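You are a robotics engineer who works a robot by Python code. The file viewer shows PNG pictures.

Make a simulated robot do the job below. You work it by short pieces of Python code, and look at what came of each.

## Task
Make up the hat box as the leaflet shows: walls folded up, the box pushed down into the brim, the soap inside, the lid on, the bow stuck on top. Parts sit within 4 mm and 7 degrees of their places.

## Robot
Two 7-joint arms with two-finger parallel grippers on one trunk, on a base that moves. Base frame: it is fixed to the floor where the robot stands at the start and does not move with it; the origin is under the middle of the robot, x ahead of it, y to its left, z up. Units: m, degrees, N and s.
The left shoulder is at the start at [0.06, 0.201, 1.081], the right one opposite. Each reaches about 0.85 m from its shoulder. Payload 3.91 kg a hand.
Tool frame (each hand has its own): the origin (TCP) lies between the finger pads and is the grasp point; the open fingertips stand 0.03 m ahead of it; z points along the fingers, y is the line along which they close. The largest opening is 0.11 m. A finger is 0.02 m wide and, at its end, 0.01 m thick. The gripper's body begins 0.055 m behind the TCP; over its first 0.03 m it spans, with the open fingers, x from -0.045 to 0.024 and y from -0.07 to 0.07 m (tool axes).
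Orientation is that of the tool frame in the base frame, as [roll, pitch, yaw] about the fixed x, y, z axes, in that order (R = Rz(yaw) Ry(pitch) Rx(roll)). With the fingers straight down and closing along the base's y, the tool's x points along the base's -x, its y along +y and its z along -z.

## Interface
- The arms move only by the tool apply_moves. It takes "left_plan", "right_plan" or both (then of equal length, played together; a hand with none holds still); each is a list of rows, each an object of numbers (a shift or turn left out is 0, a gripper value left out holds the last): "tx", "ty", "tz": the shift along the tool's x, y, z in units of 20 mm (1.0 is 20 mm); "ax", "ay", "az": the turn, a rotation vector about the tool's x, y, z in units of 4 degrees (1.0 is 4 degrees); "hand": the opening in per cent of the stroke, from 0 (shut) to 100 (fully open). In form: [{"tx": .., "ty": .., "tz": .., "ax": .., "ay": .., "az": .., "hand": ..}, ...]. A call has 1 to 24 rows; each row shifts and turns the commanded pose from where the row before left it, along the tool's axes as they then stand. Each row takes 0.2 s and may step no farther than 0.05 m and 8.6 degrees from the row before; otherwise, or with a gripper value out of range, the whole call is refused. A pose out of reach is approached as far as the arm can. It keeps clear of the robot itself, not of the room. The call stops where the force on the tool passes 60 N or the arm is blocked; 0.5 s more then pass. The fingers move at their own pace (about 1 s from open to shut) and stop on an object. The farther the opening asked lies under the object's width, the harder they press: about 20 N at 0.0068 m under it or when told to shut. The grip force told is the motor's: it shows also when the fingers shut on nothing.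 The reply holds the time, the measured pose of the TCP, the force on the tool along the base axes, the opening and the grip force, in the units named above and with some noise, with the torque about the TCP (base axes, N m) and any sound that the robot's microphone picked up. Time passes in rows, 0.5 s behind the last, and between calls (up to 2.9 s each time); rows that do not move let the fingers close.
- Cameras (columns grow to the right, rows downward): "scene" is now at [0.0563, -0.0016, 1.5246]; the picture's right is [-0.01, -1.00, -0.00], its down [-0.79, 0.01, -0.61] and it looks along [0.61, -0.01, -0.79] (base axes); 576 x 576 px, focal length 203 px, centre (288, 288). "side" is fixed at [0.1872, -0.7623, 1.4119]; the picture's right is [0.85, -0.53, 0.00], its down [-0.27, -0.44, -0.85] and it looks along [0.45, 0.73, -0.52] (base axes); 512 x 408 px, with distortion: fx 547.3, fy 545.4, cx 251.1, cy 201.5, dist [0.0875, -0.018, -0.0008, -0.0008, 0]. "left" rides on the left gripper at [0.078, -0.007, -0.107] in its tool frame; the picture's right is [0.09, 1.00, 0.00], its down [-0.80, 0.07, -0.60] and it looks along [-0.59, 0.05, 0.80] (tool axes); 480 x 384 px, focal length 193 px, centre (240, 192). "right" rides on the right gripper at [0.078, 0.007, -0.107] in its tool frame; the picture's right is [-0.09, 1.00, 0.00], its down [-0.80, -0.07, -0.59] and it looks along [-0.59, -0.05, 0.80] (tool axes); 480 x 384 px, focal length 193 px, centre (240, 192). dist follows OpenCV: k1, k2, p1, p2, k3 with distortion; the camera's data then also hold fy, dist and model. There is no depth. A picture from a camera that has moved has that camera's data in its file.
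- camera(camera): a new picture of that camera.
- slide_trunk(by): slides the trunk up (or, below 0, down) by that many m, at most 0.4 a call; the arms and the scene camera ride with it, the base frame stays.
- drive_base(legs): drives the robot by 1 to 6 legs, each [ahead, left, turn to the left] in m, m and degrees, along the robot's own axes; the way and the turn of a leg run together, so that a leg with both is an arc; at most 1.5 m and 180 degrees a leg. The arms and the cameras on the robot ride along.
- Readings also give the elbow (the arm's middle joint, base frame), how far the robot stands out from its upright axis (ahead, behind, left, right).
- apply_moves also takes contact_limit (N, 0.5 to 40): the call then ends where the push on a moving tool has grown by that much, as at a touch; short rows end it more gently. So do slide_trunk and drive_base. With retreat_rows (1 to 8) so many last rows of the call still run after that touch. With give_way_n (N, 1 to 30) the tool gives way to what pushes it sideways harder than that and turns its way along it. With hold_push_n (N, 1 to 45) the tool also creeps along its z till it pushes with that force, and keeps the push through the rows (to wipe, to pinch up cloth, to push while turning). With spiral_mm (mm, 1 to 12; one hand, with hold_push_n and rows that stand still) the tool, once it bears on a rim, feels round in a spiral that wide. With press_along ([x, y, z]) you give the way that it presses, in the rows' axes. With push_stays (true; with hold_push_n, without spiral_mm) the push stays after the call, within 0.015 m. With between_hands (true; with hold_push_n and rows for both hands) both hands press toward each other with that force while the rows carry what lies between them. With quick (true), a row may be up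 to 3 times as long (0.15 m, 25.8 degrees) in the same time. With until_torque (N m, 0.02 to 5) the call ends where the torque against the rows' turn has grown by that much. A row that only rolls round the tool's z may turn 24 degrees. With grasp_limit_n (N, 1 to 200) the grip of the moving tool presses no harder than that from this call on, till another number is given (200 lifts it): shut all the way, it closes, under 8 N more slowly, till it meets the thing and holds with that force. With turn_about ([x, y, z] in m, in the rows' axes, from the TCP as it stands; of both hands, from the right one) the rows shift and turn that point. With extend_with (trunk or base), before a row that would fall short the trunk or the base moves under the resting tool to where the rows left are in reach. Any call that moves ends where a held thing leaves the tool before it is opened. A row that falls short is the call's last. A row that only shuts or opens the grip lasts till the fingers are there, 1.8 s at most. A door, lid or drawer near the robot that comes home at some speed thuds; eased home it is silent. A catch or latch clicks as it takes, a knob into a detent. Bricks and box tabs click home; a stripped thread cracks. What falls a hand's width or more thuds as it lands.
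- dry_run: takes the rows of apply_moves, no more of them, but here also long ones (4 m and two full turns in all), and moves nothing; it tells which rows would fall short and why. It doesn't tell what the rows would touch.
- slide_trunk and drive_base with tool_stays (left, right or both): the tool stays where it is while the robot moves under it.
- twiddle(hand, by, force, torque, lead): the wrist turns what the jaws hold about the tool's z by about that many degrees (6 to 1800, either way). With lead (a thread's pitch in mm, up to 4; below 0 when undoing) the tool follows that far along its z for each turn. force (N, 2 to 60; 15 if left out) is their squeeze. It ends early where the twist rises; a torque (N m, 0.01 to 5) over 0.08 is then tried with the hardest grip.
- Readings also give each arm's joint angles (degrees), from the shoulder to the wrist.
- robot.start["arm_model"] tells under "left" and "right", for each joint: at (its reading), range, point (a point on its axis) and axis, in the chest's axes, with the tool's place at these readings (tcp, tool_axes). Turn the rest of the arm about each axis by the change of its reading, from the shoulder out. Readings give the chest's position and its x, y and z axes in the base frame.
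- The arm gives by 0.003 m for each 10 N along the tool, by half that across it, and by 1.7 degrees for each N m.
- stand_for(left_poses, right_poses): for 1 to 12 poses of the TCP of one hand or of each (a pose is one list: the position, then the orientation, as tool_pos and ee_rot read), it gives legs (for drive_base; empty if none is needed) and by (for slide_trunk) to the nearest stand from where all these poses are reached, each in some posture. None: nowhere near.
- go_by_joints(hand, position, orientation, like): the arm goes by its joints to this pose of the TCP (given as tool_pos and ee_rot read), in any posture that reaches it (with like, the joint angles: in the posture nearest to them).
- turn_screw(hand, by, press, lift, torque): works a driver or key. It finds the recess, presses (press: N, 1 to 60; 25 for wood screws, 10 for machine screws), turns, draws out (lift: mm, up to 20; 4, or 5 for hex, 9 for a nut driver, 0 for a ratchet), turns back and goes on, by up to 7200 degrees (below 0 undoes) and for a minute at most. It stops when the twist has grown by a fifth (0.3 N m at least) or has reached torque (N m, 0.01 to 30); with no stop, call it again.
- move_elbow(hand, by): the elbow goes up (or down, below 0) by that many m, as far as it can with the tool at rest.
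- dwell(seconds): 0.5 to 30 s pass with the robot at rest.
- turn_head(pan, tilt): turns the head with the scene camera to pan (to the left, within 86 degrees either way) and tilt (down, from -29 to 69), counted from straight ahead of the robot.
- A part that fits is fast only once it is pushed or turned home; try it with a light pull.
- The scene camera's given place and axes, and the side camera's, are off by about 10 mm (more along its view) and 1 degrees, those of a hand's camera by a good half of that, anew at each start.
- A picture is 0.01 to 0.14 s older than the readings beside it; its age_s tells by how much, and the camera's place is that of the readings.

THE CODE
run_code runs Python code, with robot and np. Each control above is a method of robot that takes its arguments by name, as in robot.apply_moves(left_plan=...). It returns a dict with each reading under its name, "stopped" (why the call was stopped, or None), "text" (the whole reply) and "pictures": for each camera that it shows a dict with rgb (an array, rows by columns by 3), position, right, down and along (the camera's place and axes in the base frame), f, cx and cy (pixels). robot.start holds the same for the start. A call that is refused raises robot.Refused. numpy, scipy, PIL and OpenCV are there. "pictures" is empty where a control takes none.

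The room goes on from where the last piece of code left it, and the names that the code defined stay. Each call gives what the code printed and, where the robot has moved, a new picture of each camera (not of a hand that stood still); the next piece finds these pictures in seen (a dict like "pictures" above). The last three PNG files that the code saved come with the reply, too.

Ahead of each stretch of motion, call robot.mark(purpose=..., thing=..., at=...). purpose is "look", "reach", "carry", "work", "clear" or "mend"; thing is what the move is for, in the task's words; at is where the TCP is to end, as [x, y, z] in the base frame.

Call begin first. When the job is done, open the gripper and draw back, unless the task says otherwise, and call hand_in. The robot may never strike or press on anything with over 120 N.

Request:
begin()

```text
The code runs in /workdir/runs/start0.
t: 0.0
left_tool_pos: [0.442, 0.0571, 1.0922]
left_ee_rot: [180.0, -0.1, -180.0]
left_wrist_force: [0.6, 0.5, -0.5]
left_wrist_torque: [0.0, 0.0, 0.02]
left_opening: 0.11
left_grasp_force: 0.1
left_joint angles: [-31.2, 27.8, -3.4, 89.9, -16.8, 72.7, 34.6]
left_elbow: [0.1978, 0.2263, 1.3914]
right_tool_pos: [0.3511, -0.2723, 1.1543]
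right_ee_rot: [180.0, -0.1, 179.9]
right_wrist_force: [0.2, -0.8, -1.2]
right_wrist_torque: [0.0, 0.02, -0.01]
right_opening: 0.1101
right_grasp_force: 0.1
right_joint angles: [11.4, -2.8, 16.2, 102.2, -19.3, 82.7, 7.7]
right_elbow: [0.0421, -0.3182, 1.3985]
trunk travel left (down, up): [-0.525, 0.065]
robot x, y, heading: [0.0013, -0.001, -0.3]
stands out: [0.494, 0.287, 0.296, 0.379]
chest position: [0.0013, -0.0009, 1.0802]
chest axes: [[1.0, 0.0, -0.0014], [0.0, 1.0, 0.0005], [0.0014, -0.0005, 1.0]]
head pan, tilt: [-0.5, 52.2]
at 0 s; pictures: scene, right, left, side
```

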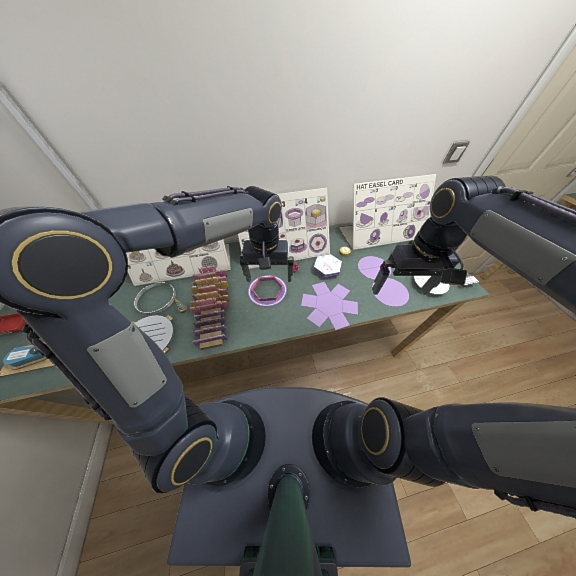

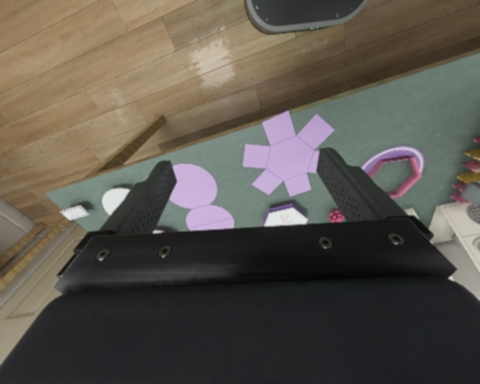

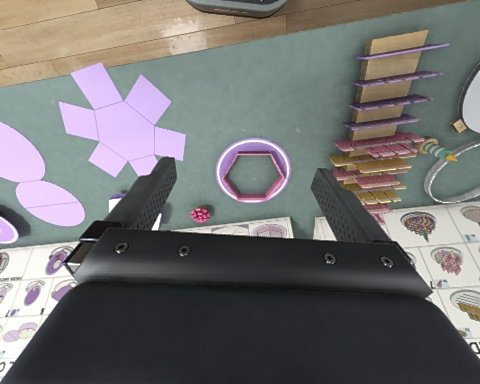

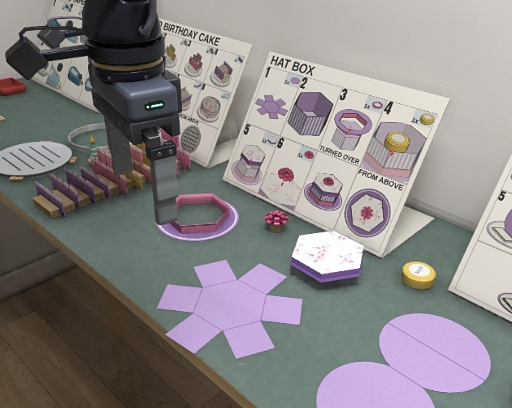

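```python
import numpy as np, cv2, os
from PIL import Image
print(robot.start.keys())
P=robot.start['pictures']
for k,v in P.items():
    print(k,{a:(b if a!='rgb' else b.shape) for a,b in v.items()})
print(robot.start['arm_model'])
def crop(img,box,s,name):
    x0,y0,x1,y1=box
    im=cv2.resize(img[y0:y1,x0:x1],None,fx=s,fy=s,interpolation=cv2.INTER_CUBIC)
    Image.fromarray(im).save(name); return im
crop(P['side']['rgb'],(215,40,460,260),5,'a.png')
crop(P['side']['rgb'],(140,170,460,370),4,'b.png')
crop(P['scene']['rgb'],(230,170,450,340),5,'c.png')
```

```text
dict_keys(['stopped', 'text', 't', 'left_tool_pos', 'left_ee_rot', 'left_wrist_force', 'left_wrist_torque', 'left_opening', 'left_grasp_force', 'left_joint angles', 'left_elbow', 'right_tool_pos', 'right_ee_rot', 'right_wrist_force', 'right_wrist_torque', 'right_opening', 'right_grasp_force', 'right_joint angles', 'right_elbow', 'trunk travel left (down, up)', 'robot x, y, heading', 'stands out', 'chest position', 'chest axes', 'head pan, tilt', 'pictures', 'arm_model'])
scene {'position': array([ 0.0563, -0.0016,  1.5246]), 'right': array([-9.3e-03, -1.0e+00, -5.0e-04]), 'down': array([-0.7909,  0.0077, -0.6119]), 'along': array([ 0.6118, -0.0053, -0.791 ]), 'f': 203.3, 'cx': 288.0, 'cy': 288.0, 'age_s': 0.017, 'rgb': (576, 576, 3)}
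right {'position': array([ 0.2745, -0.2672,  1.2605]), 'right': array([ 8.690e-02,  9.962e-01, -2.000e-04]), 'down': array([ 0.8019, -0.0698,  0.5934]), 'along': array([ 0.5912, -0.0517, -0.8049]), 'f': 193.4, 'cx': 240.0, 'cy': 192.0, 'age_s': 0.04, 'rgb': (384, 480, 3)}
left {'position': array([0.3657, 0.0514, 1.1996]), 'right': array([-8.600e-02,  9.963e-01, -6.000e-04]), 'down': array([0.8017, 0.0696, 0.5937]), 'along': array([ 0.5916,  0.0507, -0.8047]), 'f': 193.4, 'cx': 240.0, 'cy': 192.0, 'age_s': 0.031, 'rgb': (384, 480, 3)}
side {'position': array([ 0.1872, -0.7623,  1.4119]), 'right': array([ 0.8506, -0.5258,  0.    ]), 'down': array([-0.274 , -0.4433, -0.8535]), 'along': array([ 0.4487,  0.726 , -0.5211]), 'f': 547.3, 'cx': 251.1, 'cy': 201.5, 'fy': 545.4, 'dist': array([ 0.0875, -0.018 , -0.0008, -0.0008,  0.    ]), 'model': 'radial', 'age_s': 0.031, 'rgb': (408, 512, 3)}
{'left': {'at': [-31.2, 27.83, -3.37, 89.91, -16.82, 72.72, 34.58], 'range': [[-129.0, 129.0], [-84.0, 118.0], [-147.0, 147.0], [2.0, 152.0], [-164.0, 164.0], [-115.0, 115.0], [-172.0, 172.0]], 'point': [[0.0587, 0.1467, -0.151], [0.0585, 0.202, 0.0002], [0.0988, 0.2097, 0.0929], [0.193, 0.2278, 0.3092], [0.2716, 0.1737, 0.2797], [0.4385, 0.0587, 0.2171], [0.4386, 0.0587, 0.1471]], 'axis': [[-0.0013, 0.3434, 0.9392], [0.5184, 0.8034, -0.293], [-0.398, -0.0766, -0.9142], [0.473, 0.8367, -0.276], [-0.7867, 0.5421, 0.2953], [0.5676, 0.8233, 0.0005], [-0.0018, 0.0006, 1.0]], 'slides': [False, False, False, False, False, False, False], 'tcp': [0.4388, 0.0586, 0.0121], 'tool_axes': [[-1.0, 0.0, -0.0018], [0.0, 1.0, -0.0006], [0.0018, -0.0006, -1.0]]}, 'right': {'at': [11.39, -2.82, 16.25, 102.22, -19.34, 82.66, 7.69], 'range': [[-129.0, 129.0], [-84.0, 118.0], [-147.0, 147.0], [2.0, 152.0], [-164.0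, 164.0], [-115.0, 115.0], [-172.0, 172.0]], 'point': [[0.0587, -0.1457, -0.1508], [0.0585, -0.2009, 0.0004], [0.0535, -0.2346, 0.0959], [0.0417, -0.3134, 0.3187], [0.1399, -0.3001, 0.3061], [0.3485, -0.272, 0.2794], [0.3486, -0.272, 0.2094]], 'axis': [[0.0013, 0.3424, -0.9396], [0.1971, 0.921, 0.336], [-0.0496, -0.3329, 0.9417], [-0.0847, 0.9408, 0.3281], [0.9831, 0.1325, -0.1261], [-0.1336, 0.991, -0.0004], [0.0018, -0.0002, -1.0]], 'slides': [False, False, False, False, False, False, False], 'tcp': [0.3488, -0.2721, 0.0744], 'tool_axes': [[-1.0, 0.0001, -0.0018], [0.0001, 1.0, -0.0002], [0.0018, -0.0002, -1.0]]}}
at 0 s; pictures: a.png, b.png, c.png
```

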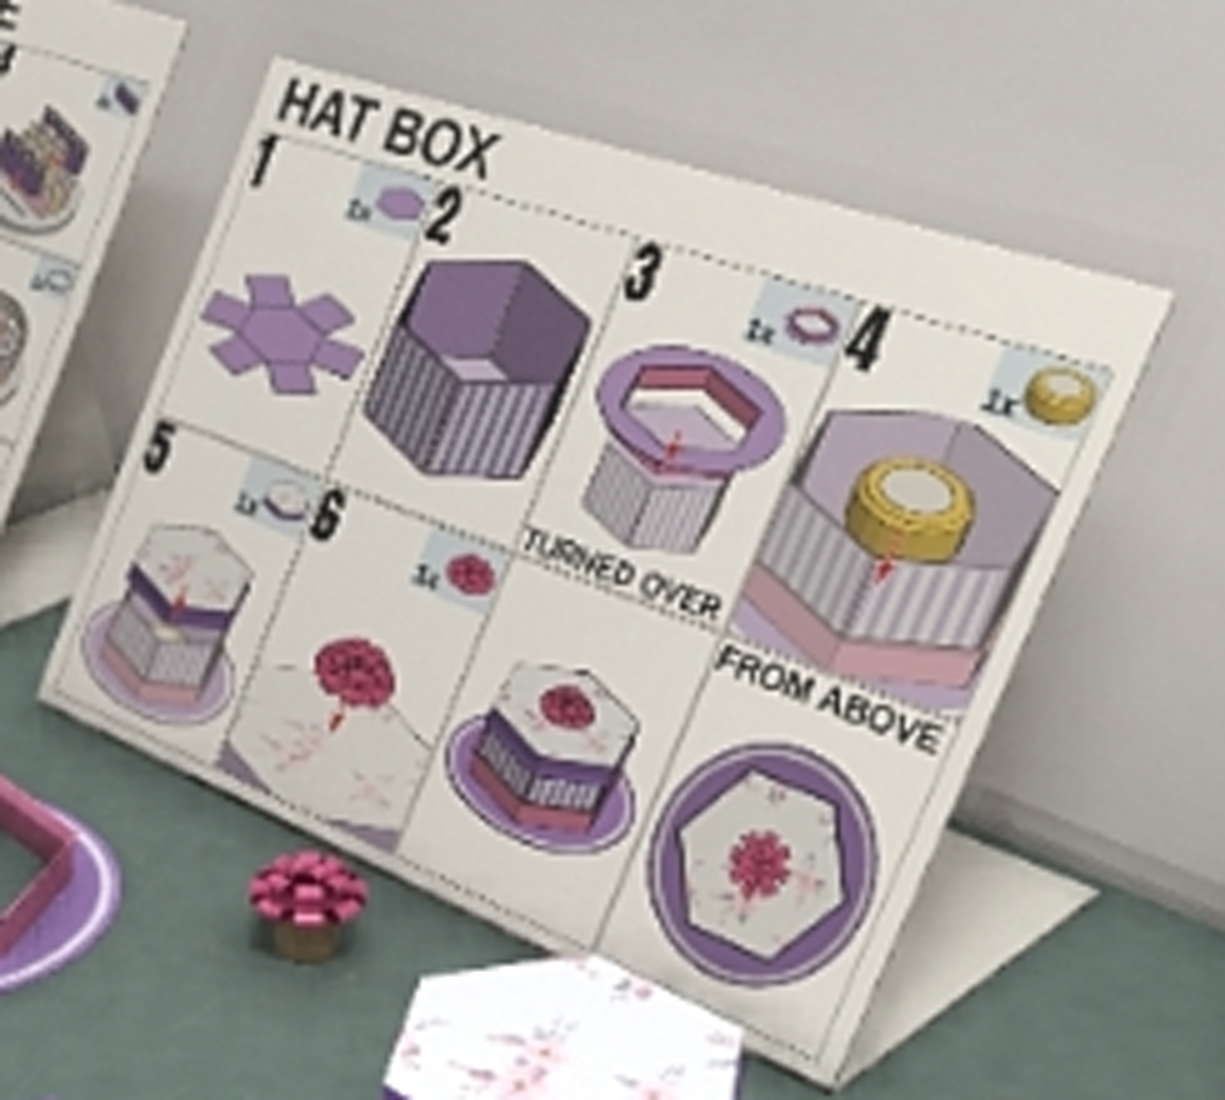

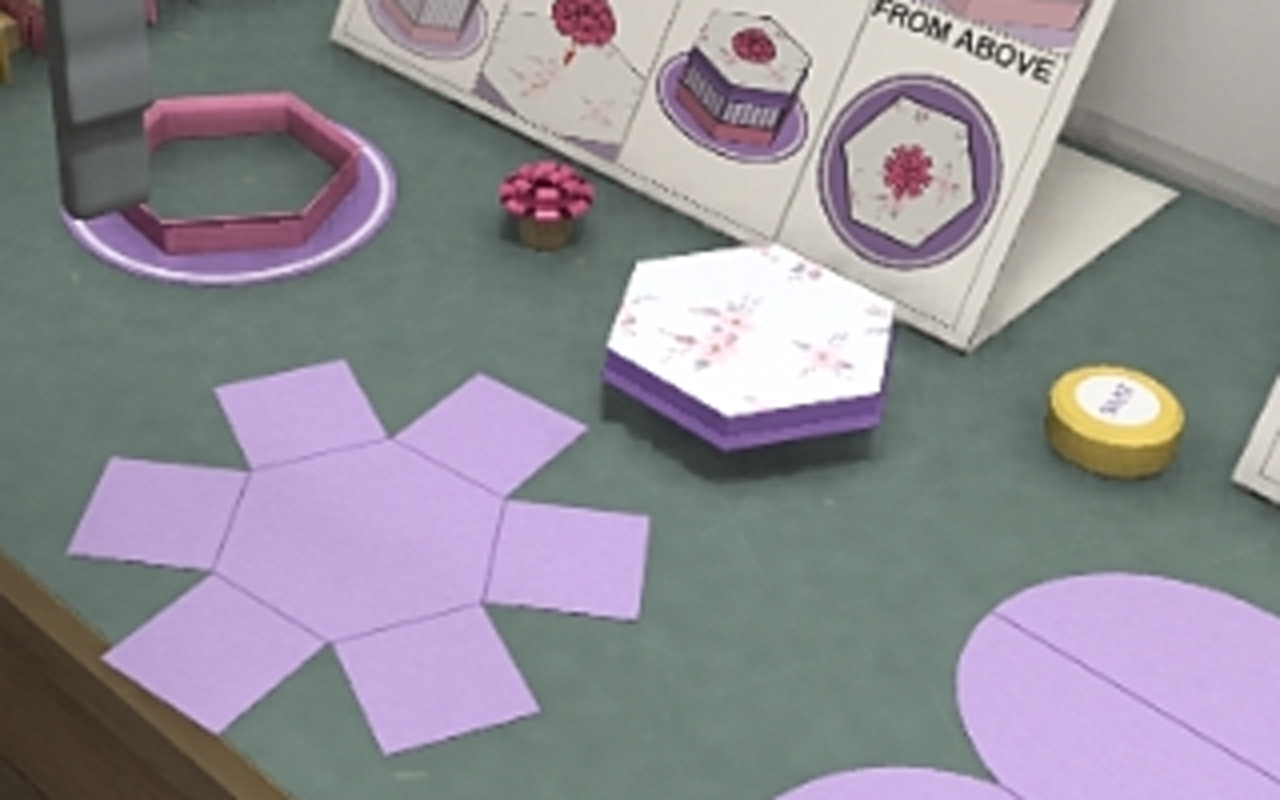

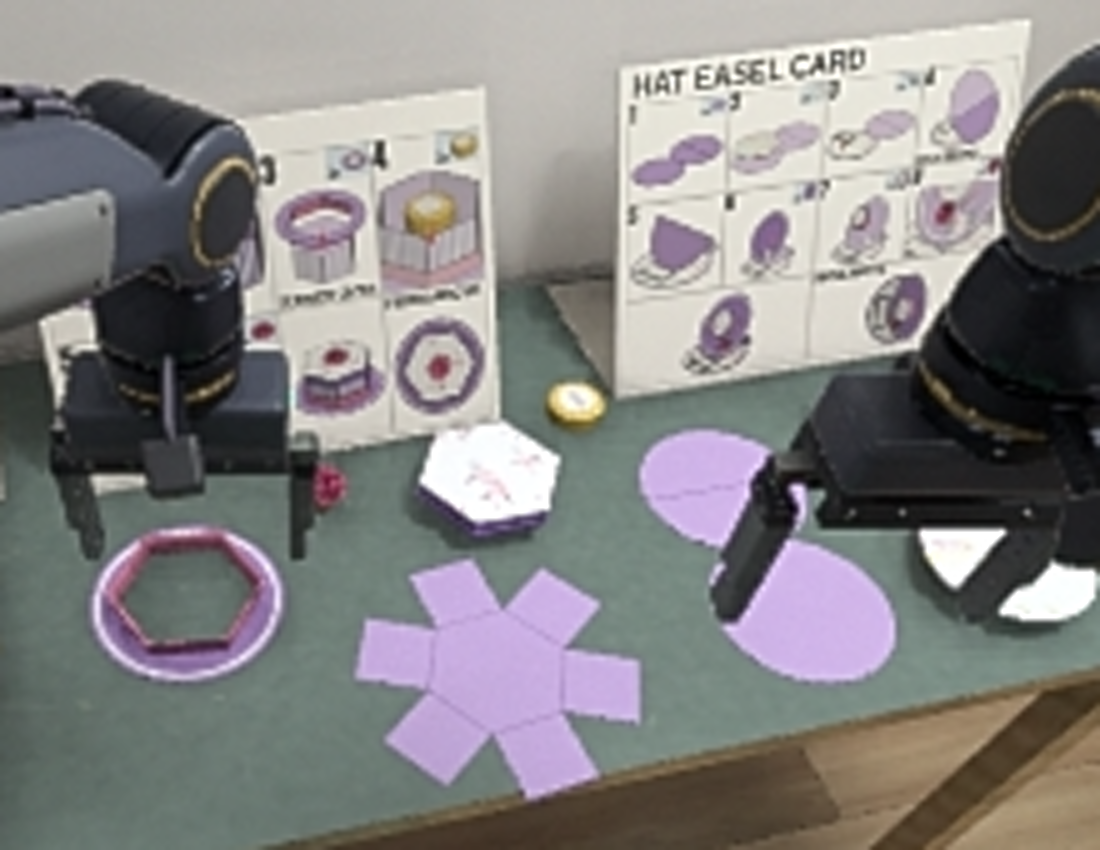

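```python
def grab(cam,n=6):
    ims=[];
    for i in range(n):
        r=robot.camera(camera=cam); p=r['pictures'][cam]; ims.append(p['rgb'].astype(np.float32))
    p=dict(p); p['rgb']=np.clip(np.mean(ims,0),0,255).astype(np.uint8); p['reply']=r
    return p
S0={c:grab(c) for c in ['scene','side','left','right']}
print(S0['side']['reply']['text'])
crop(S0['left']['rgb'],(40,50,300,240),5,'a.png')
crop(S0['side']['rgb'],(140,170,460,370),4,'b.png')
crop(S0['right']['rgb'],(220,95,440,235),6,'c.png')
```

```text
taken
at 0 s; pictures: a.png, b.png, c.png
```

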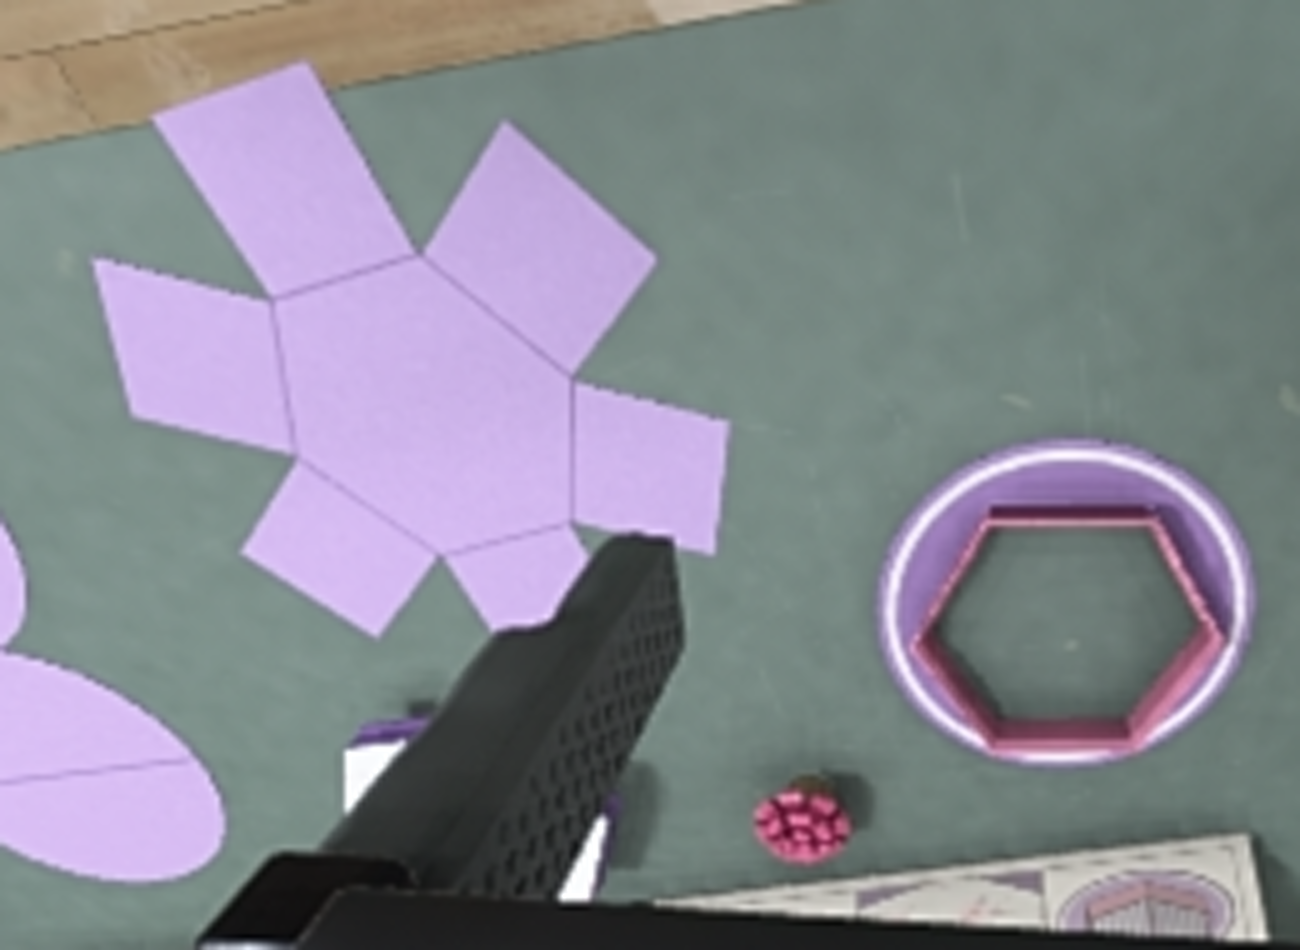

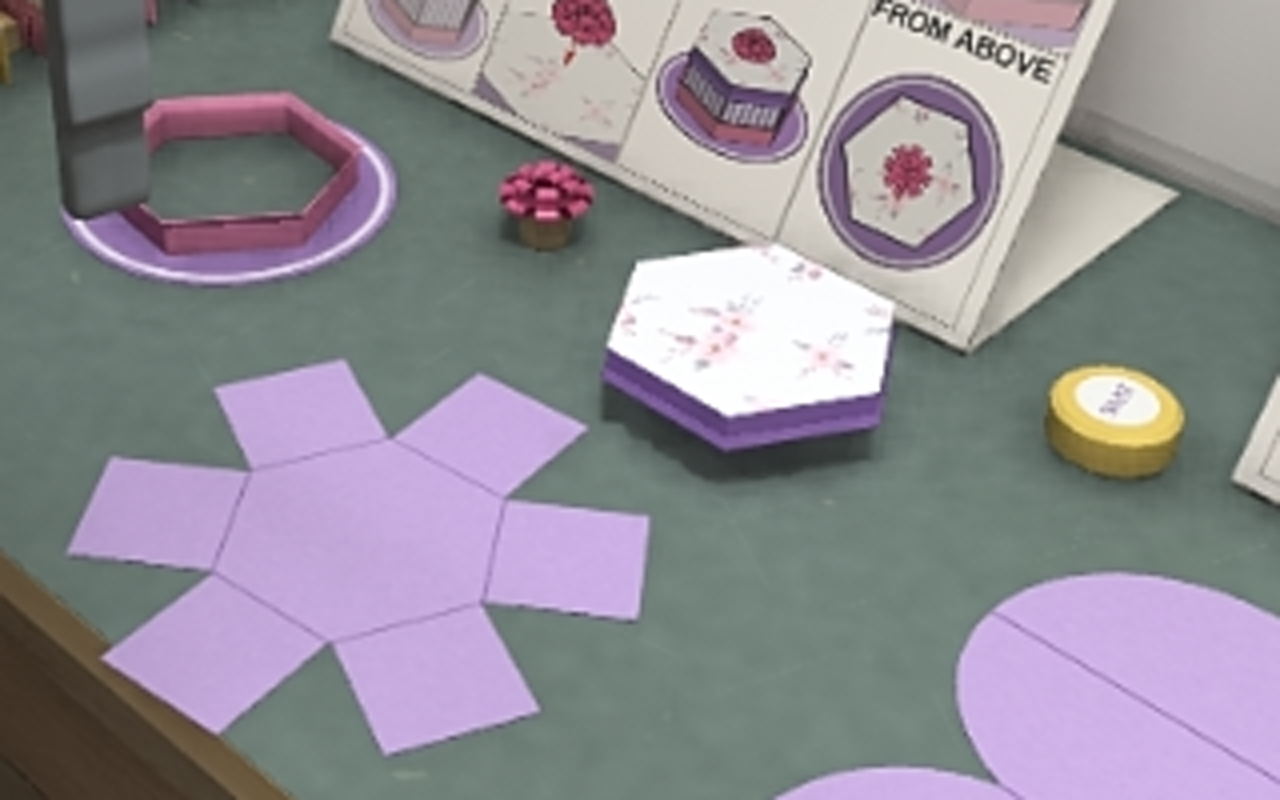

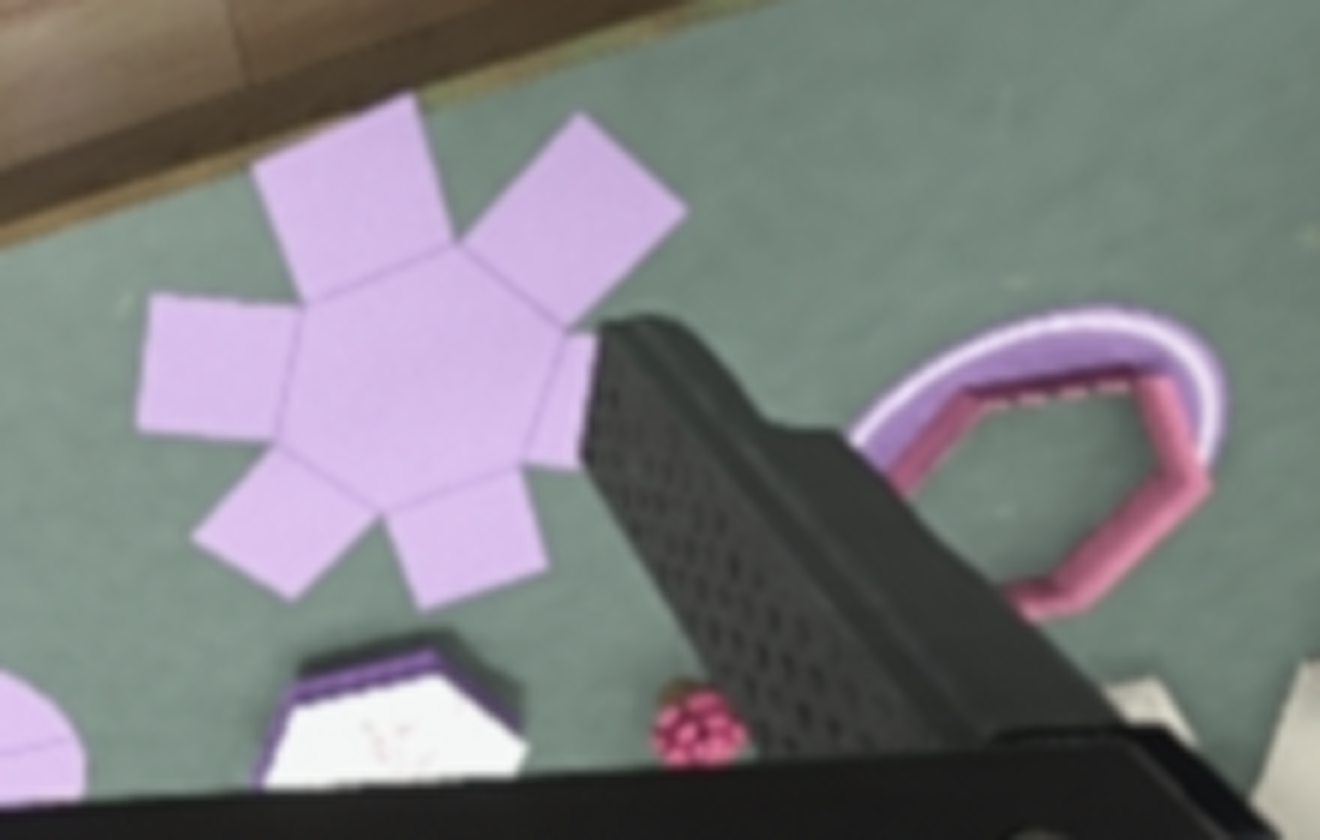

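```python
from scipy.optimize import least_squares
from scipy.spatial.transform import Rotation as Rot
def camR(p): 
    M=np.array([p['right'],p['down'],p['along']]).T
    U,_,Vt=np.linalg.svd(M); return U@Vt
def proj(p,X,d=None):
    R=camR(p); c=np.array(p['position'],float)
    if d is not None:
        c=c+R@d[:3]; R=R@Rot.from_rotvec(d[3:6]).as_matrix()
    Y=(np.atleast_2d(X)-c)@R
    x=Y[:,0]/Y[:,2]; y=Y[:,1]/Y[:,2]
    if 'dist' in p:
        k1,k2,p1,p2,k3=p['dist']; r2=x*x+y*y; g=1+k1*r2+k2*r2*r2+k3*r2**3
        x,y=x*g+2*p1*x*y+p2*(r2+2*x*x), y*g+p1*(r2+2*y*y)+2*p2*x*y
    return np.c_[p['f']*x+p['cx'],p.get('fy',p['f'])*y+p['cy']]
def ray(p,uv,d=None):
    R=camR(p); c=np.array(p['position'],float)
    if d is not None:
        c=c+R@d[:3]; R=R@Rot.from_rotvec(d[3:6]).as_matrix()
    xd=(uv[0]-p['cx'])/p['f']; yd=(uv[1]-p['cy'])/p.get('fy',p['f']); x,y=xd,yd
    if 'dist' in p:
        k1,k2,p1,p2,k3=p['dist']
        for i in range(15):
            r2=x*x+y*y; g=1+k1*r2+k2*r2*r2+k3*r2**3
            x,y=(xd-2*p1*x*y-p2*(r2+2*x*x))/g,(yd-p1*(r2+2*y*y)-2*p2*x*y)/g
    v=R@np.array([x,y,1.]); return c,v/np.linalg.norm(v)
def onz(p,uv,z,d=None):
    c,v=ray(p,uv,d); return c+v*(z-c[2])/v[2]
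def tri(rays):
    A=np.zeros((3,3));b=np.zeros(3)
    for c,v in rays:
        M=np.eye(3)-np.outer(v,v);A+=M;b+=M@c
    X=np.linalg.solve(A,b); return X,[float(np.linalg.norm(np.cross(X-c,v))) for c,v in rays]
def un(off,s,d): return {k:np.array(off)+np.array(v)/s for k,v in d.items()}
obs={}
obs['scene']=un((230,170),5,{'V0':(494,735),'V1':(562,712),'V2':(565,650),'V3':(500,610),'V4':(437,630),'V5':(431,688),'0a':(528,798),'0b':(600,775),'1a':(641,722),'1b':(640,660),'2a':(600,603),'2b':(543,568),'3a':(472,558),'3b':(410,574),'4a':(370,619),'4b':(355,680),'5a':(385,741),'5b':(446,786)})
obs['left']=un((40,50),5,{'V0':(420,254),'V1':(272,299),'V2':(297,457),'V3':(441,556),'V4':(572,521),'V5':(574,378),'0a':(306,61),'0b':(153,118),'1a':(93,258),'1b':(132,415),'2a':(241,552),'2b':(378,638),'4a':(715,555),'4b':(730,422),'5a':(657,258),'5b':(505,120)})
obs['side']=un((140,170),4,{'V0':(213,572),'V1':(331,642),'V2':(483,603),'V3':(505,497),'V4':(389,438),'V5':(250,470),'0a':(103,657),'0b':(218,734),'1a':(386,755),'1b':(540,711),'2a':(638,620),'2b':(650,516),'3a':(587,428),'3b':(481,373),'4a':(344,359),'4b':(215,388),'5a':(112,457),'5b':(67,553)})
obs['right']=un((220,95),6,{'V0':(458,243),'V1':(303,304),'V2':(275,443),'V3':(382,514),'V4':(521,464),'V5':(566,328),'0a':(414,92),'0b':(251,166),'1a':(151,293),'1b':(136,431),'2a':(191,538),'2b':(292,602),'3a':(421,610),'3b':(549,568),'5a':(688,210),'5b':(581,111)})
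def blank(q):
    x,y,z,th,a,h,w=q; out={}
    for i in range(6):
        t=th+np.radians(60*i); n=np.array([np.cos(t),np.sin(t),0]); e=np.array([-n[1],n[0],0]); c=np.array([x,y,z])
        out['V%d'%i]=c+a*n-e*a*np.tan(np.pi/6)
        out['%da'%i]=c+(a+h)*n-e*w/2; out['%db'%i]=c+(a+h)*n+e*w/2
    return out
cams=['scene','side','left','right']
sig={'scene':(0.008,0.015),'side':(0.008,0.015),'left':(0.004,0.008),'right':(0.004,0.008)}
def res(v):
    B=blank(v[:7]); r=[]
    for i,c in enumerate(cams):
        d=v[7+6*i:13+6*i]
        ks=list(obs[c]); r+=list(((proj(S0[c],np.array([B[k] for k in ks]),d)-np.array([obs[c][k] for k in ks]))/0.35).ravel())
        r+=list(d[:3]/sig[c][0])+list(d[3:]/sig[c][1])
    return np.array(r)
s=least_squares(res,np.r_[0.39,-0.12,0.85,np.radians(195),0.04,0.05,0.05,np.zeros(24)])
print(s.x[:7],np.degrees(s.x[3]),np.sqrt(np.mean(s.fun**2)))
print(np.sqrt(np.diag(np.linalg.inv(s.jac.T@s.jac)))[:7])
D={c:s.x[7+6*i:13+6*i] for i,c in enumerate(cams)}
for c in cams: print(c,np.round(D[c][:3],4),np.round(np.degrees(D[c][3:]),2))
Bq=s.x[:7].copy()
```

```text
[ 0.51147416 -0.16411807  0.82263489  3.47835623  0.05391682  0.05993389
  0.06022267] 199.2951318629439 0.594826591027881
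[0.00362188 0.00299142 0.00520212 0.00469939 0.00052764 0.00059207
 0.00061499]
scene [-0.0021 -0.0007 -0.0064] [-0.32 -0.78 -0.29]
side [-0.0054 -0.0073 -0.0032] [ 0.62 -0.08 -0.4 ]
left [-0.0007 -0.0027 -0.0026] [ 0.44 -0.24  0.24]
right [0.0001 0.0021 0.0064] [-0.08  0.02  0.12]
at 0 s; pictures: none, as the robot has not moved
```

```python
def rect(p,z,x0,x1,y0,y1,ppm,d=None):
    # picture: up = +x, left = +y
    xs=np.arange(x1,x0,-1/ppm); ys=np.arange(y1,y0,-1/ppm)
    X,Y=np.meshgrid(xs,ys,indexing='ij')
    uv=proj(p,np.c_[X.ravel(),Y.ravel(),np.full(X.size,z)],d)-0.5
    return cv2.remap(p['rgb'],uv[:,0].reshape(X.shape).astype(np.float32),uv[:,1].reshape(X.shape).astype(np.float32),cv2.INTER_CUBIC)
def grid(im,x1,y1,ppm,step=0.05):
    im=im.copy();H,W=im.shape[:2]
    for x in np.arange(np.floor(x1/step)*step,x1-H/ppm,-step):
        r=int((x1-x)*ppm); cv2.line(im,(0,r),(W,r),(255,255,0),1); cv2.putText(im,'%.2f'%x,(2,r-2),0,0.4,(255,255,0),1)
    for y in np.arange(np.floor(y1/step)*step,y1-W/ppm,-step):
        c=int((y1-y)*ppm); cv2.line(im,(c,0),(c,H),(255,255,0),1); cv2.putText(im,'%.2f'%y,(c+2,12),0,0.4,(255,255,0),1)
    return im
Image.fromarray(grid(rect(S0['scene'],0.822,0.25,0.95,-0.6,0.4,1300,D['scene']),0.95,0.4,1300)).save('a.png')
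crop(S0['side']['rgb'],(145,180,305,250),9,'b.png')
crop(S0['left']['rgb'],(180,125,305,230),10,'c.png')
```

```text
at 0 s; pictures: a.png, b.png, c.png
```

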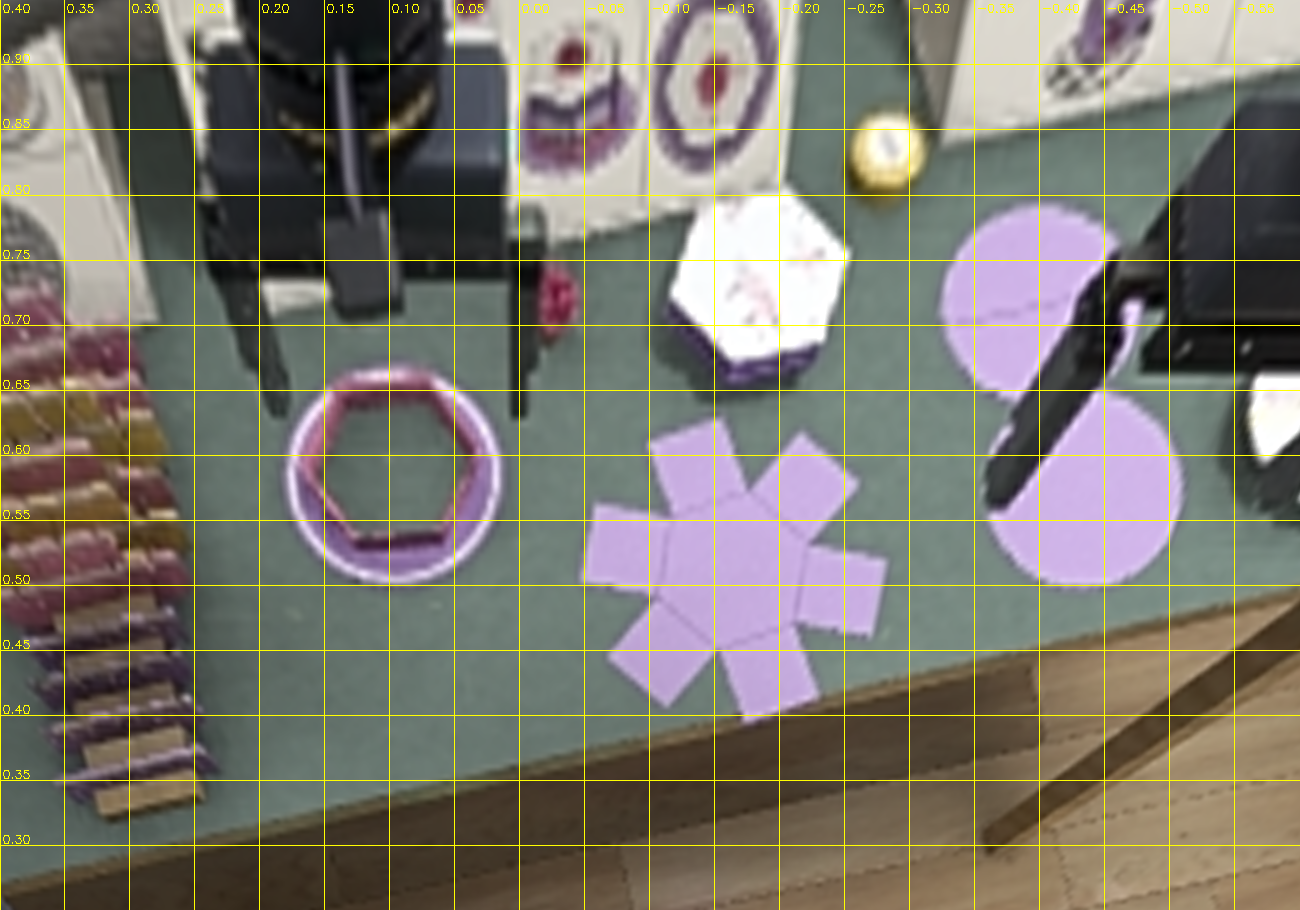

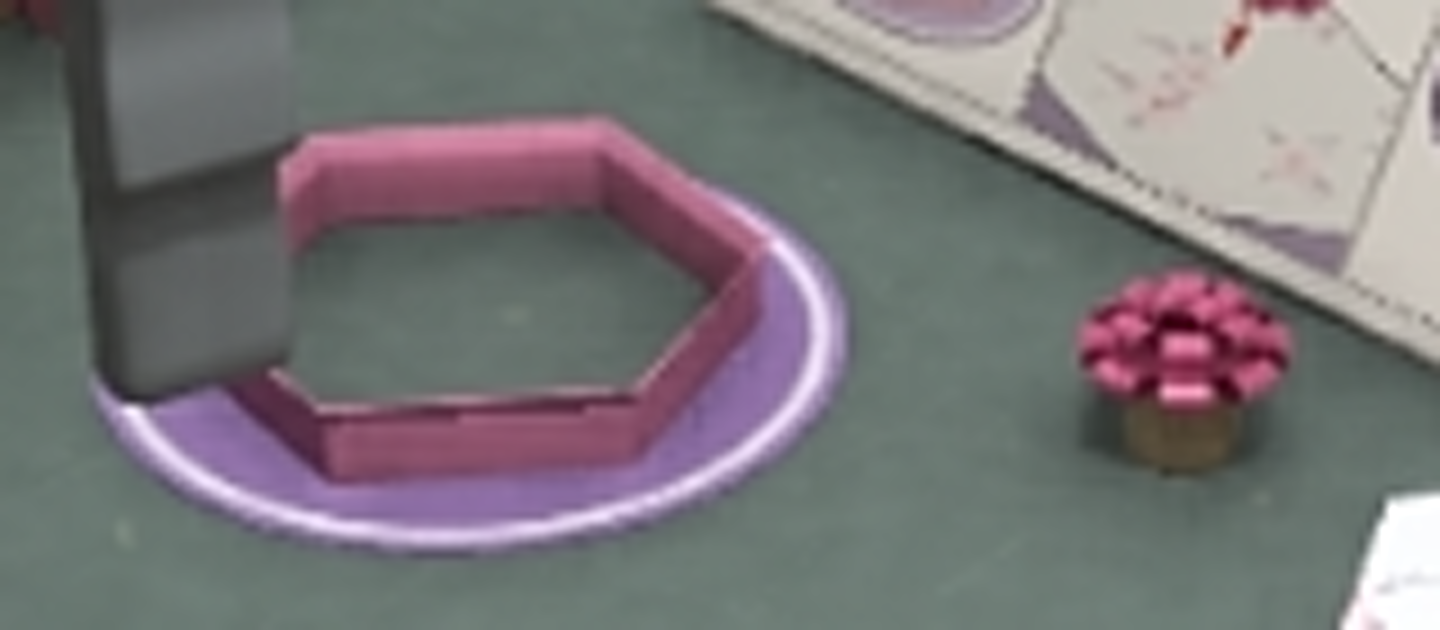

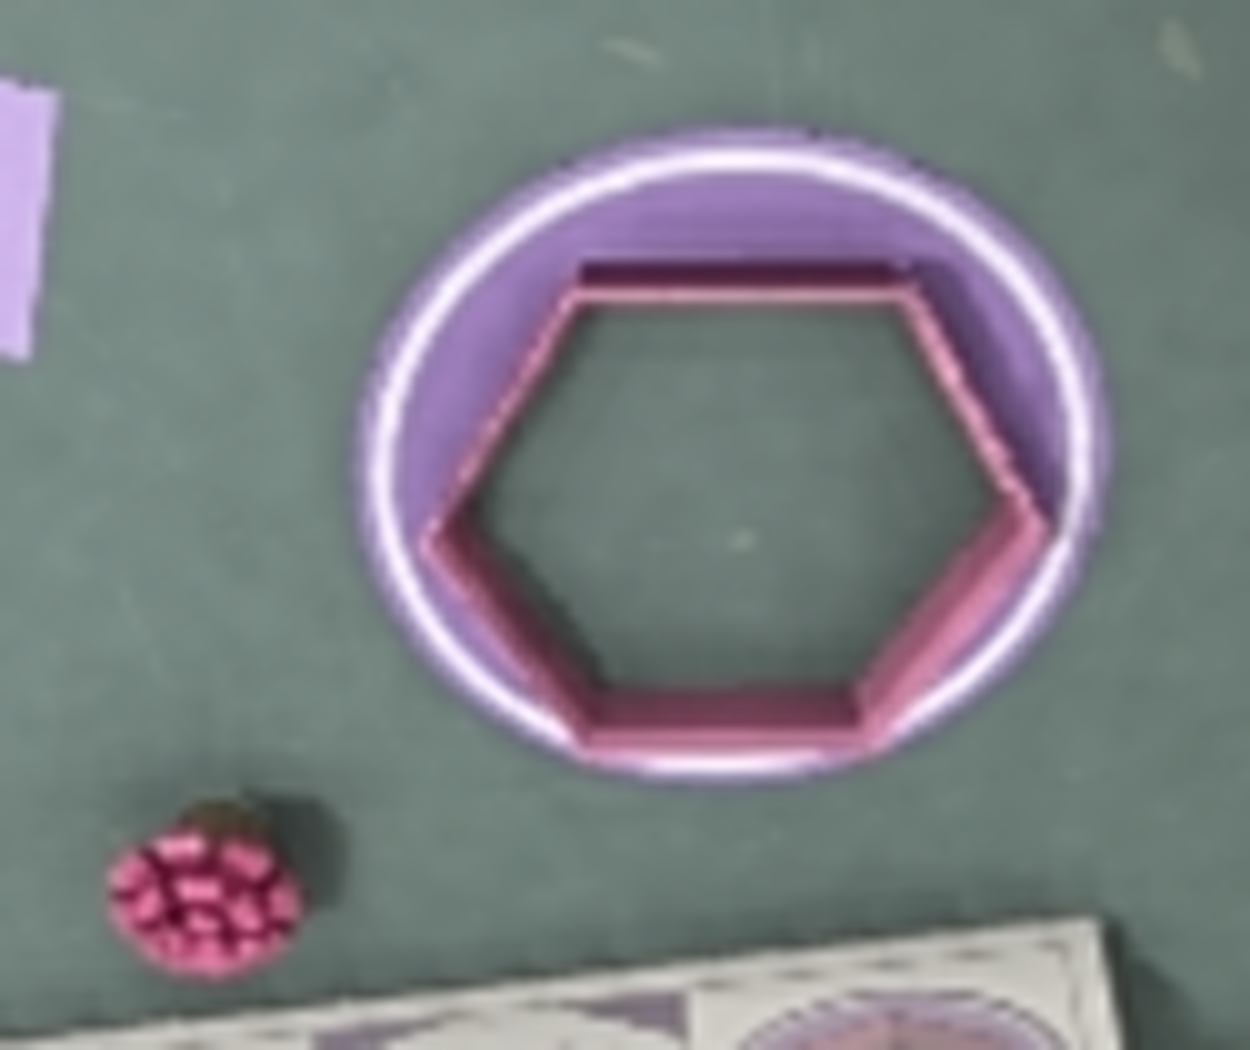

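```python
crop(S0['side']['rgb'],(280,220,445,300),9,'a.png')
crop(S0['scene']['rgb'],(285,240,360,290),16,'b.png')
crop(S0['scene']['rgb'],(240,265,295,315),18,'c.png')
```

```text
at 0 s; pictures: a.png, b.png, c.png
```

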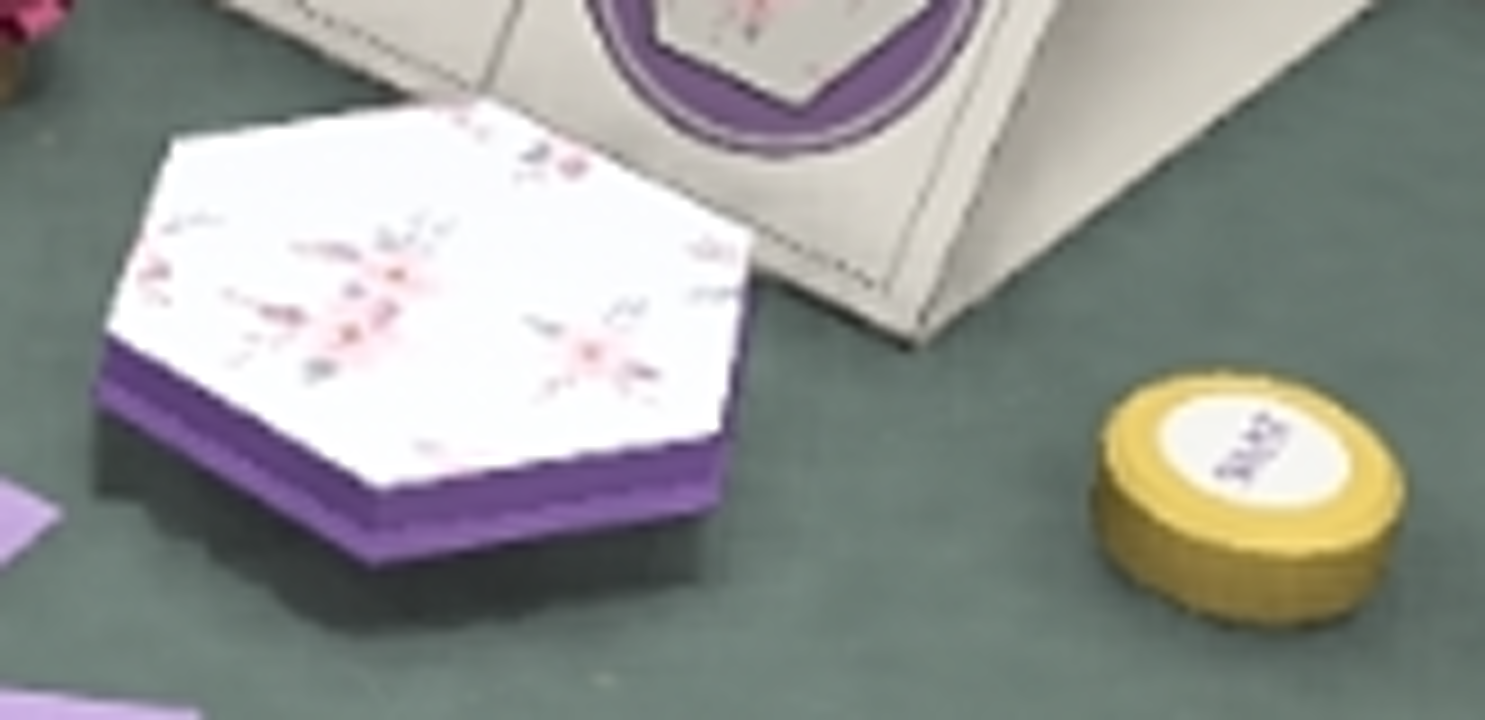

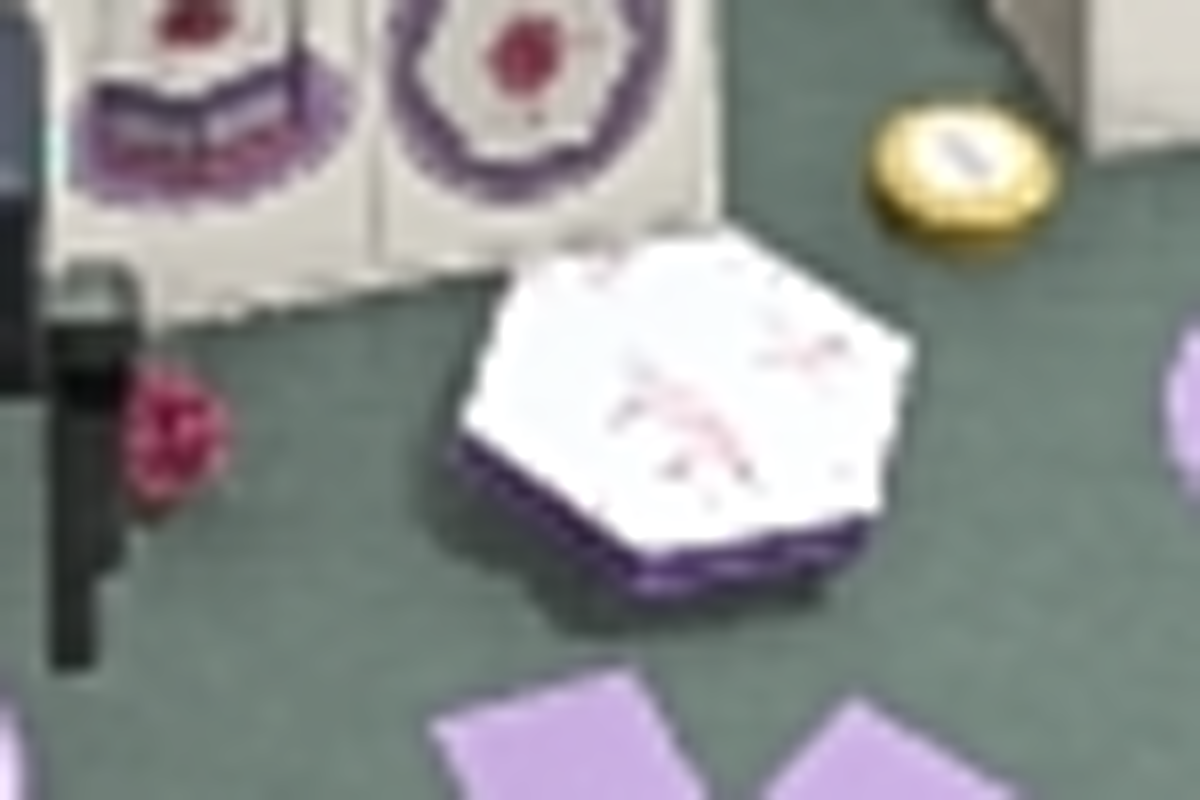

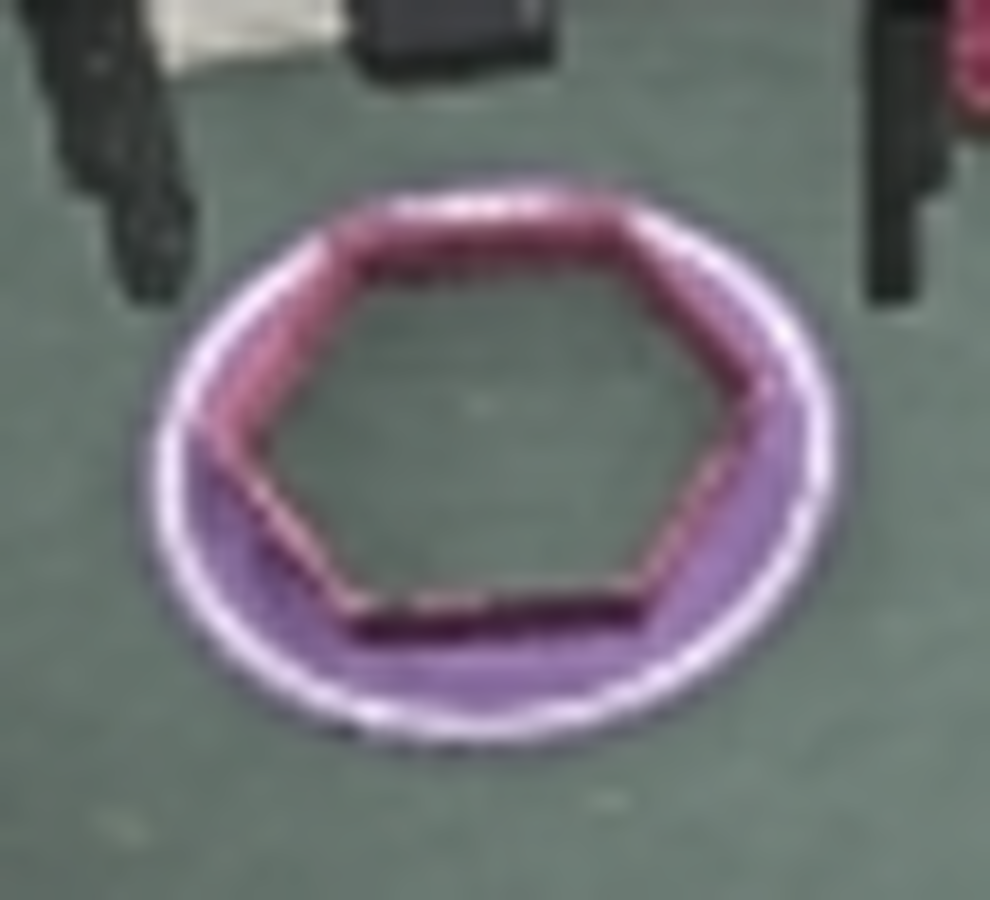

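```python
obs['scene'].update(un((285,240),16,{'L0':(643,555),'L1':(880,510),'L2':(916,345),'L3':(730,228),'L5':(462,425)}))
obs['side'].update(un((280,220),9,{'L0':(104,332),'L1':(384,491),'L2':(721,431),'L3':(753,233),'L4':(486,99),'L5':(173,142),'M0':(95,402),'M1':(373,568),'M2':(716,510)}))
obs['scene'].update(un((285,240),16,{'M0':(640,597),'M5':(450,460),'M1':(865,552)}))
obs['right'].update(un((220,95),6,{'L0':(443,675),'L1':(291,709),'L5':(529,745),'M0':(436,648),'M1':(292,682)}))
obs['left'].update(un((40,50),5,{'L1':(345,750)}))
obs['left'].update(un((180,125),10,{'T0':(574,290),'T1':(423,540),'T2':(582,755),'T3':(880,750),'T4':(1048,525),'T5':(910,288),'O0':(581,262),'O5':(900,260),'I3':(857,690),'I2':(603,692)}))
obs['side'].update(un((145,180),9,{'T0':(318,410),'T1':(640,395),'T2':(768,245),'T3':(608,118),'T4':(305,135),'O0':(328,482),'O1':(637,457),'O2':(755,318),'I3':(603,207),'I4':(325,228)}))
obs['scene'].update(un((240,265),18,{'T5':(345,608),'T0':(645,590),'T1':(768,392),'T2':(615,205),'T3':(340,222),'T4':(200,432)}))
obs['right'].update(un((220,95),6,{'T4':(1212,485),'T3':(1078,610),'T5':(1168,376)}))
def hexv(x,y,z,a,th):
    return [np.array([x+a/np.cos(np.pi/6)*np.cos(th+i*np.pi/3),y+a/np.cos(np.pi/6)*np.sin(th+i*np.pi/3),z]) for i in range(6)]
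def model(v):
    B=blank(v[:7]); zt=v[2]
    lx,ly,lz,la,lth,mz,ma=v[31:38]; bx,by,bth,tz,ta,oa,ia=v[38:45]
    for nm,H in (('L',hexv(lx,ly,lz,la,lth)),('M',hexv(lx,ly,mz,ma,lth)),('T',hexv(bx,by,tz,ta,bth)),('O',hexv(bx,by,zt+0.0005,oa,bth)),('I',hexv(bx,by,zt-0.0007,ia,bth))):
        for i in range(6): B[nm+str(i)]=H[i]
    return B
def res(v):
    B=model(v); r=[]
    for i,c in enumerate(cams):
        d=v[7+6*i:13+6*i]
        ks=list(obs[c]); r+=list(((proj(S0[c],np.array([B[k] for k in ks]),d)-np.array([obs[c][k] for k in ks]))/0.35).ravel())
        r+=list(d[:3]/sig[c][0])+list(d[3:]/sig[c][1])
    return np.array(r)
s=least_squares(res,np.r_[s.x[:31],0.7,-0.17,0.86,0.057,np.radians(165),0.84,0.06,0.585,0.097,np.radians(215),0.84,0.06,0.056,0.055],loss='soft_l1')
V=s.x.copy(); sd=np.sqrt(np.diag(np.linalg.inv(s.jac.T@s.jac)))
print('rms',np.sqrt(np.mean(s.fun**2)))
print('blank',np.round(V[:7],4),np.degrees(V[3]));print(np.round(sd[:7],4))
print('lid',np.round(V[31:38],4),np.degrees(V[35]));print(np.round(sd[31:38],4))
print('brim',np.round(V[38:45],4),np.degrees(V[40]));print(np.round(sd[38:45],4))
D={c:V[7+6*i:13+6*i] for i,c in enumerate(cams)}
for c in cams: print(c,np.round(D[c][:3],4),np.round(np.degrees(D[c][3:]),2))
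def T(*a): return tri([ray(S0[c],np.array(off)+np.array(uv)/sc,D[c]) for c,off,sc,uv in a])
print('soap top',T(('side',(280,220),9,(1253,450)),('scene',(285,240),16,(963,155))))
print('bow',T(('side',(145,180),9,(1186,335)),('left',(180,125),10,(205,900)),('right',(220,95),6,(700,728))))
zt=V[2]-0.0007
print('bow block foot',onz(S0['side'],(145+1182/9,180+475/9),zt,D['side']))
for uv in [(330,92),(655,25),(0,152),(790,2)]: print('edge',onz(S0['left'],np.array((40,50))+np.array(uv)/5,zt,D['left']))
print('leaflet feet',onz(S0['side'],(280+915/9,220+350/9),zt,D['side']),onz(S0['side'],(145+705/9,180+5/9),zt,D['side']))
print('leaflet top',T(('side',(215,40),5,(1173,291)),('scene',(230,170),5,(485,87))))
print('easel leaflet foot',onz(S0['side'],(140+1233/4,170+483/4),zt,D['side']), 'top', T(('scene',(230,170),5,(620,68)),('scene',(230,170),5,(620,68)),('side',(0,0),1,(530,130))))
```

```text
rms 0.7701817114912701
blank [ 0.5122 -0.1642  0.8217  3.4794  0.054   0.06    0.0603] 199.35208997575066
[0.0042 0.003  0.0057 0.0051 0.0006 0.0006 0.0007]
lid [ 0.7011 -0.1734  0.861   0.0576  2.8477  0.8442  0.0586] 163.16398330787678
[0.0055 0.0035 0.0054 0.0006 0.0067 0.0056 0.0007]
brim [0.5833 0.0974 3.7634 0.8418 0.0588 0.0561 0.0555] 215.6286816405395
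[0.0048 0.0042 0.0062 0.0056 0.0007 0.0008 0.001 ]
scene [ 0.0007 -0.0001 -0.0049] [-0.29 -0.96 -0.3 ]
side [-0.0051 -0.0054 -0.0023] [ 0.7  -0.07 -0.45]
left [-0.0004 -0.0019 -0.0008] [ 0.64 -0.28  0.15]
right [0.0003 0.0017 0.006 ] [-0.19 -0.04  0.04]
soap top (array([ 0.81720258, -0.27422195,  0.84185701]), [9.849496691318543e-05, 9.849496691304203e-05])
bow (array([ 0.69563076, -0.0209541 ,  0.84745808]), [0.0020932375155665863, 0.0012406163731454771, 0.0010472168851896804])
bow block foot [ 0.68999489 -0.03087946  0.82095566]
edge [ 0.40296599 -0.16934284  0.82095566]
edge [ 0.37591085 -0.05984545  0.82095566]
edge [ 0.42994492 -0.28742674  0.82095566]
edge [ 0.36644092 -0.01657056  0.82095566]
leaflet feet [ 0.80668091 -0.19896044  0.82095566] [0.70478015 0.20895564 0.82095566]
leaflet top (array([ 0.94666811, -0.16412693,  1.08738896]), [0.00040459421941414694, 0.0004045942194143562])
easel leaflet foot [ 0.83965772 -0.32082382  0.82095566] top (array([ 0.99193328, -0.29274565,  1.07536116]), [0.004929659185957011, 0.004929659185957011, 0.0098593183719141])
at 0 s; pictures: none, as the robot has not moved
```

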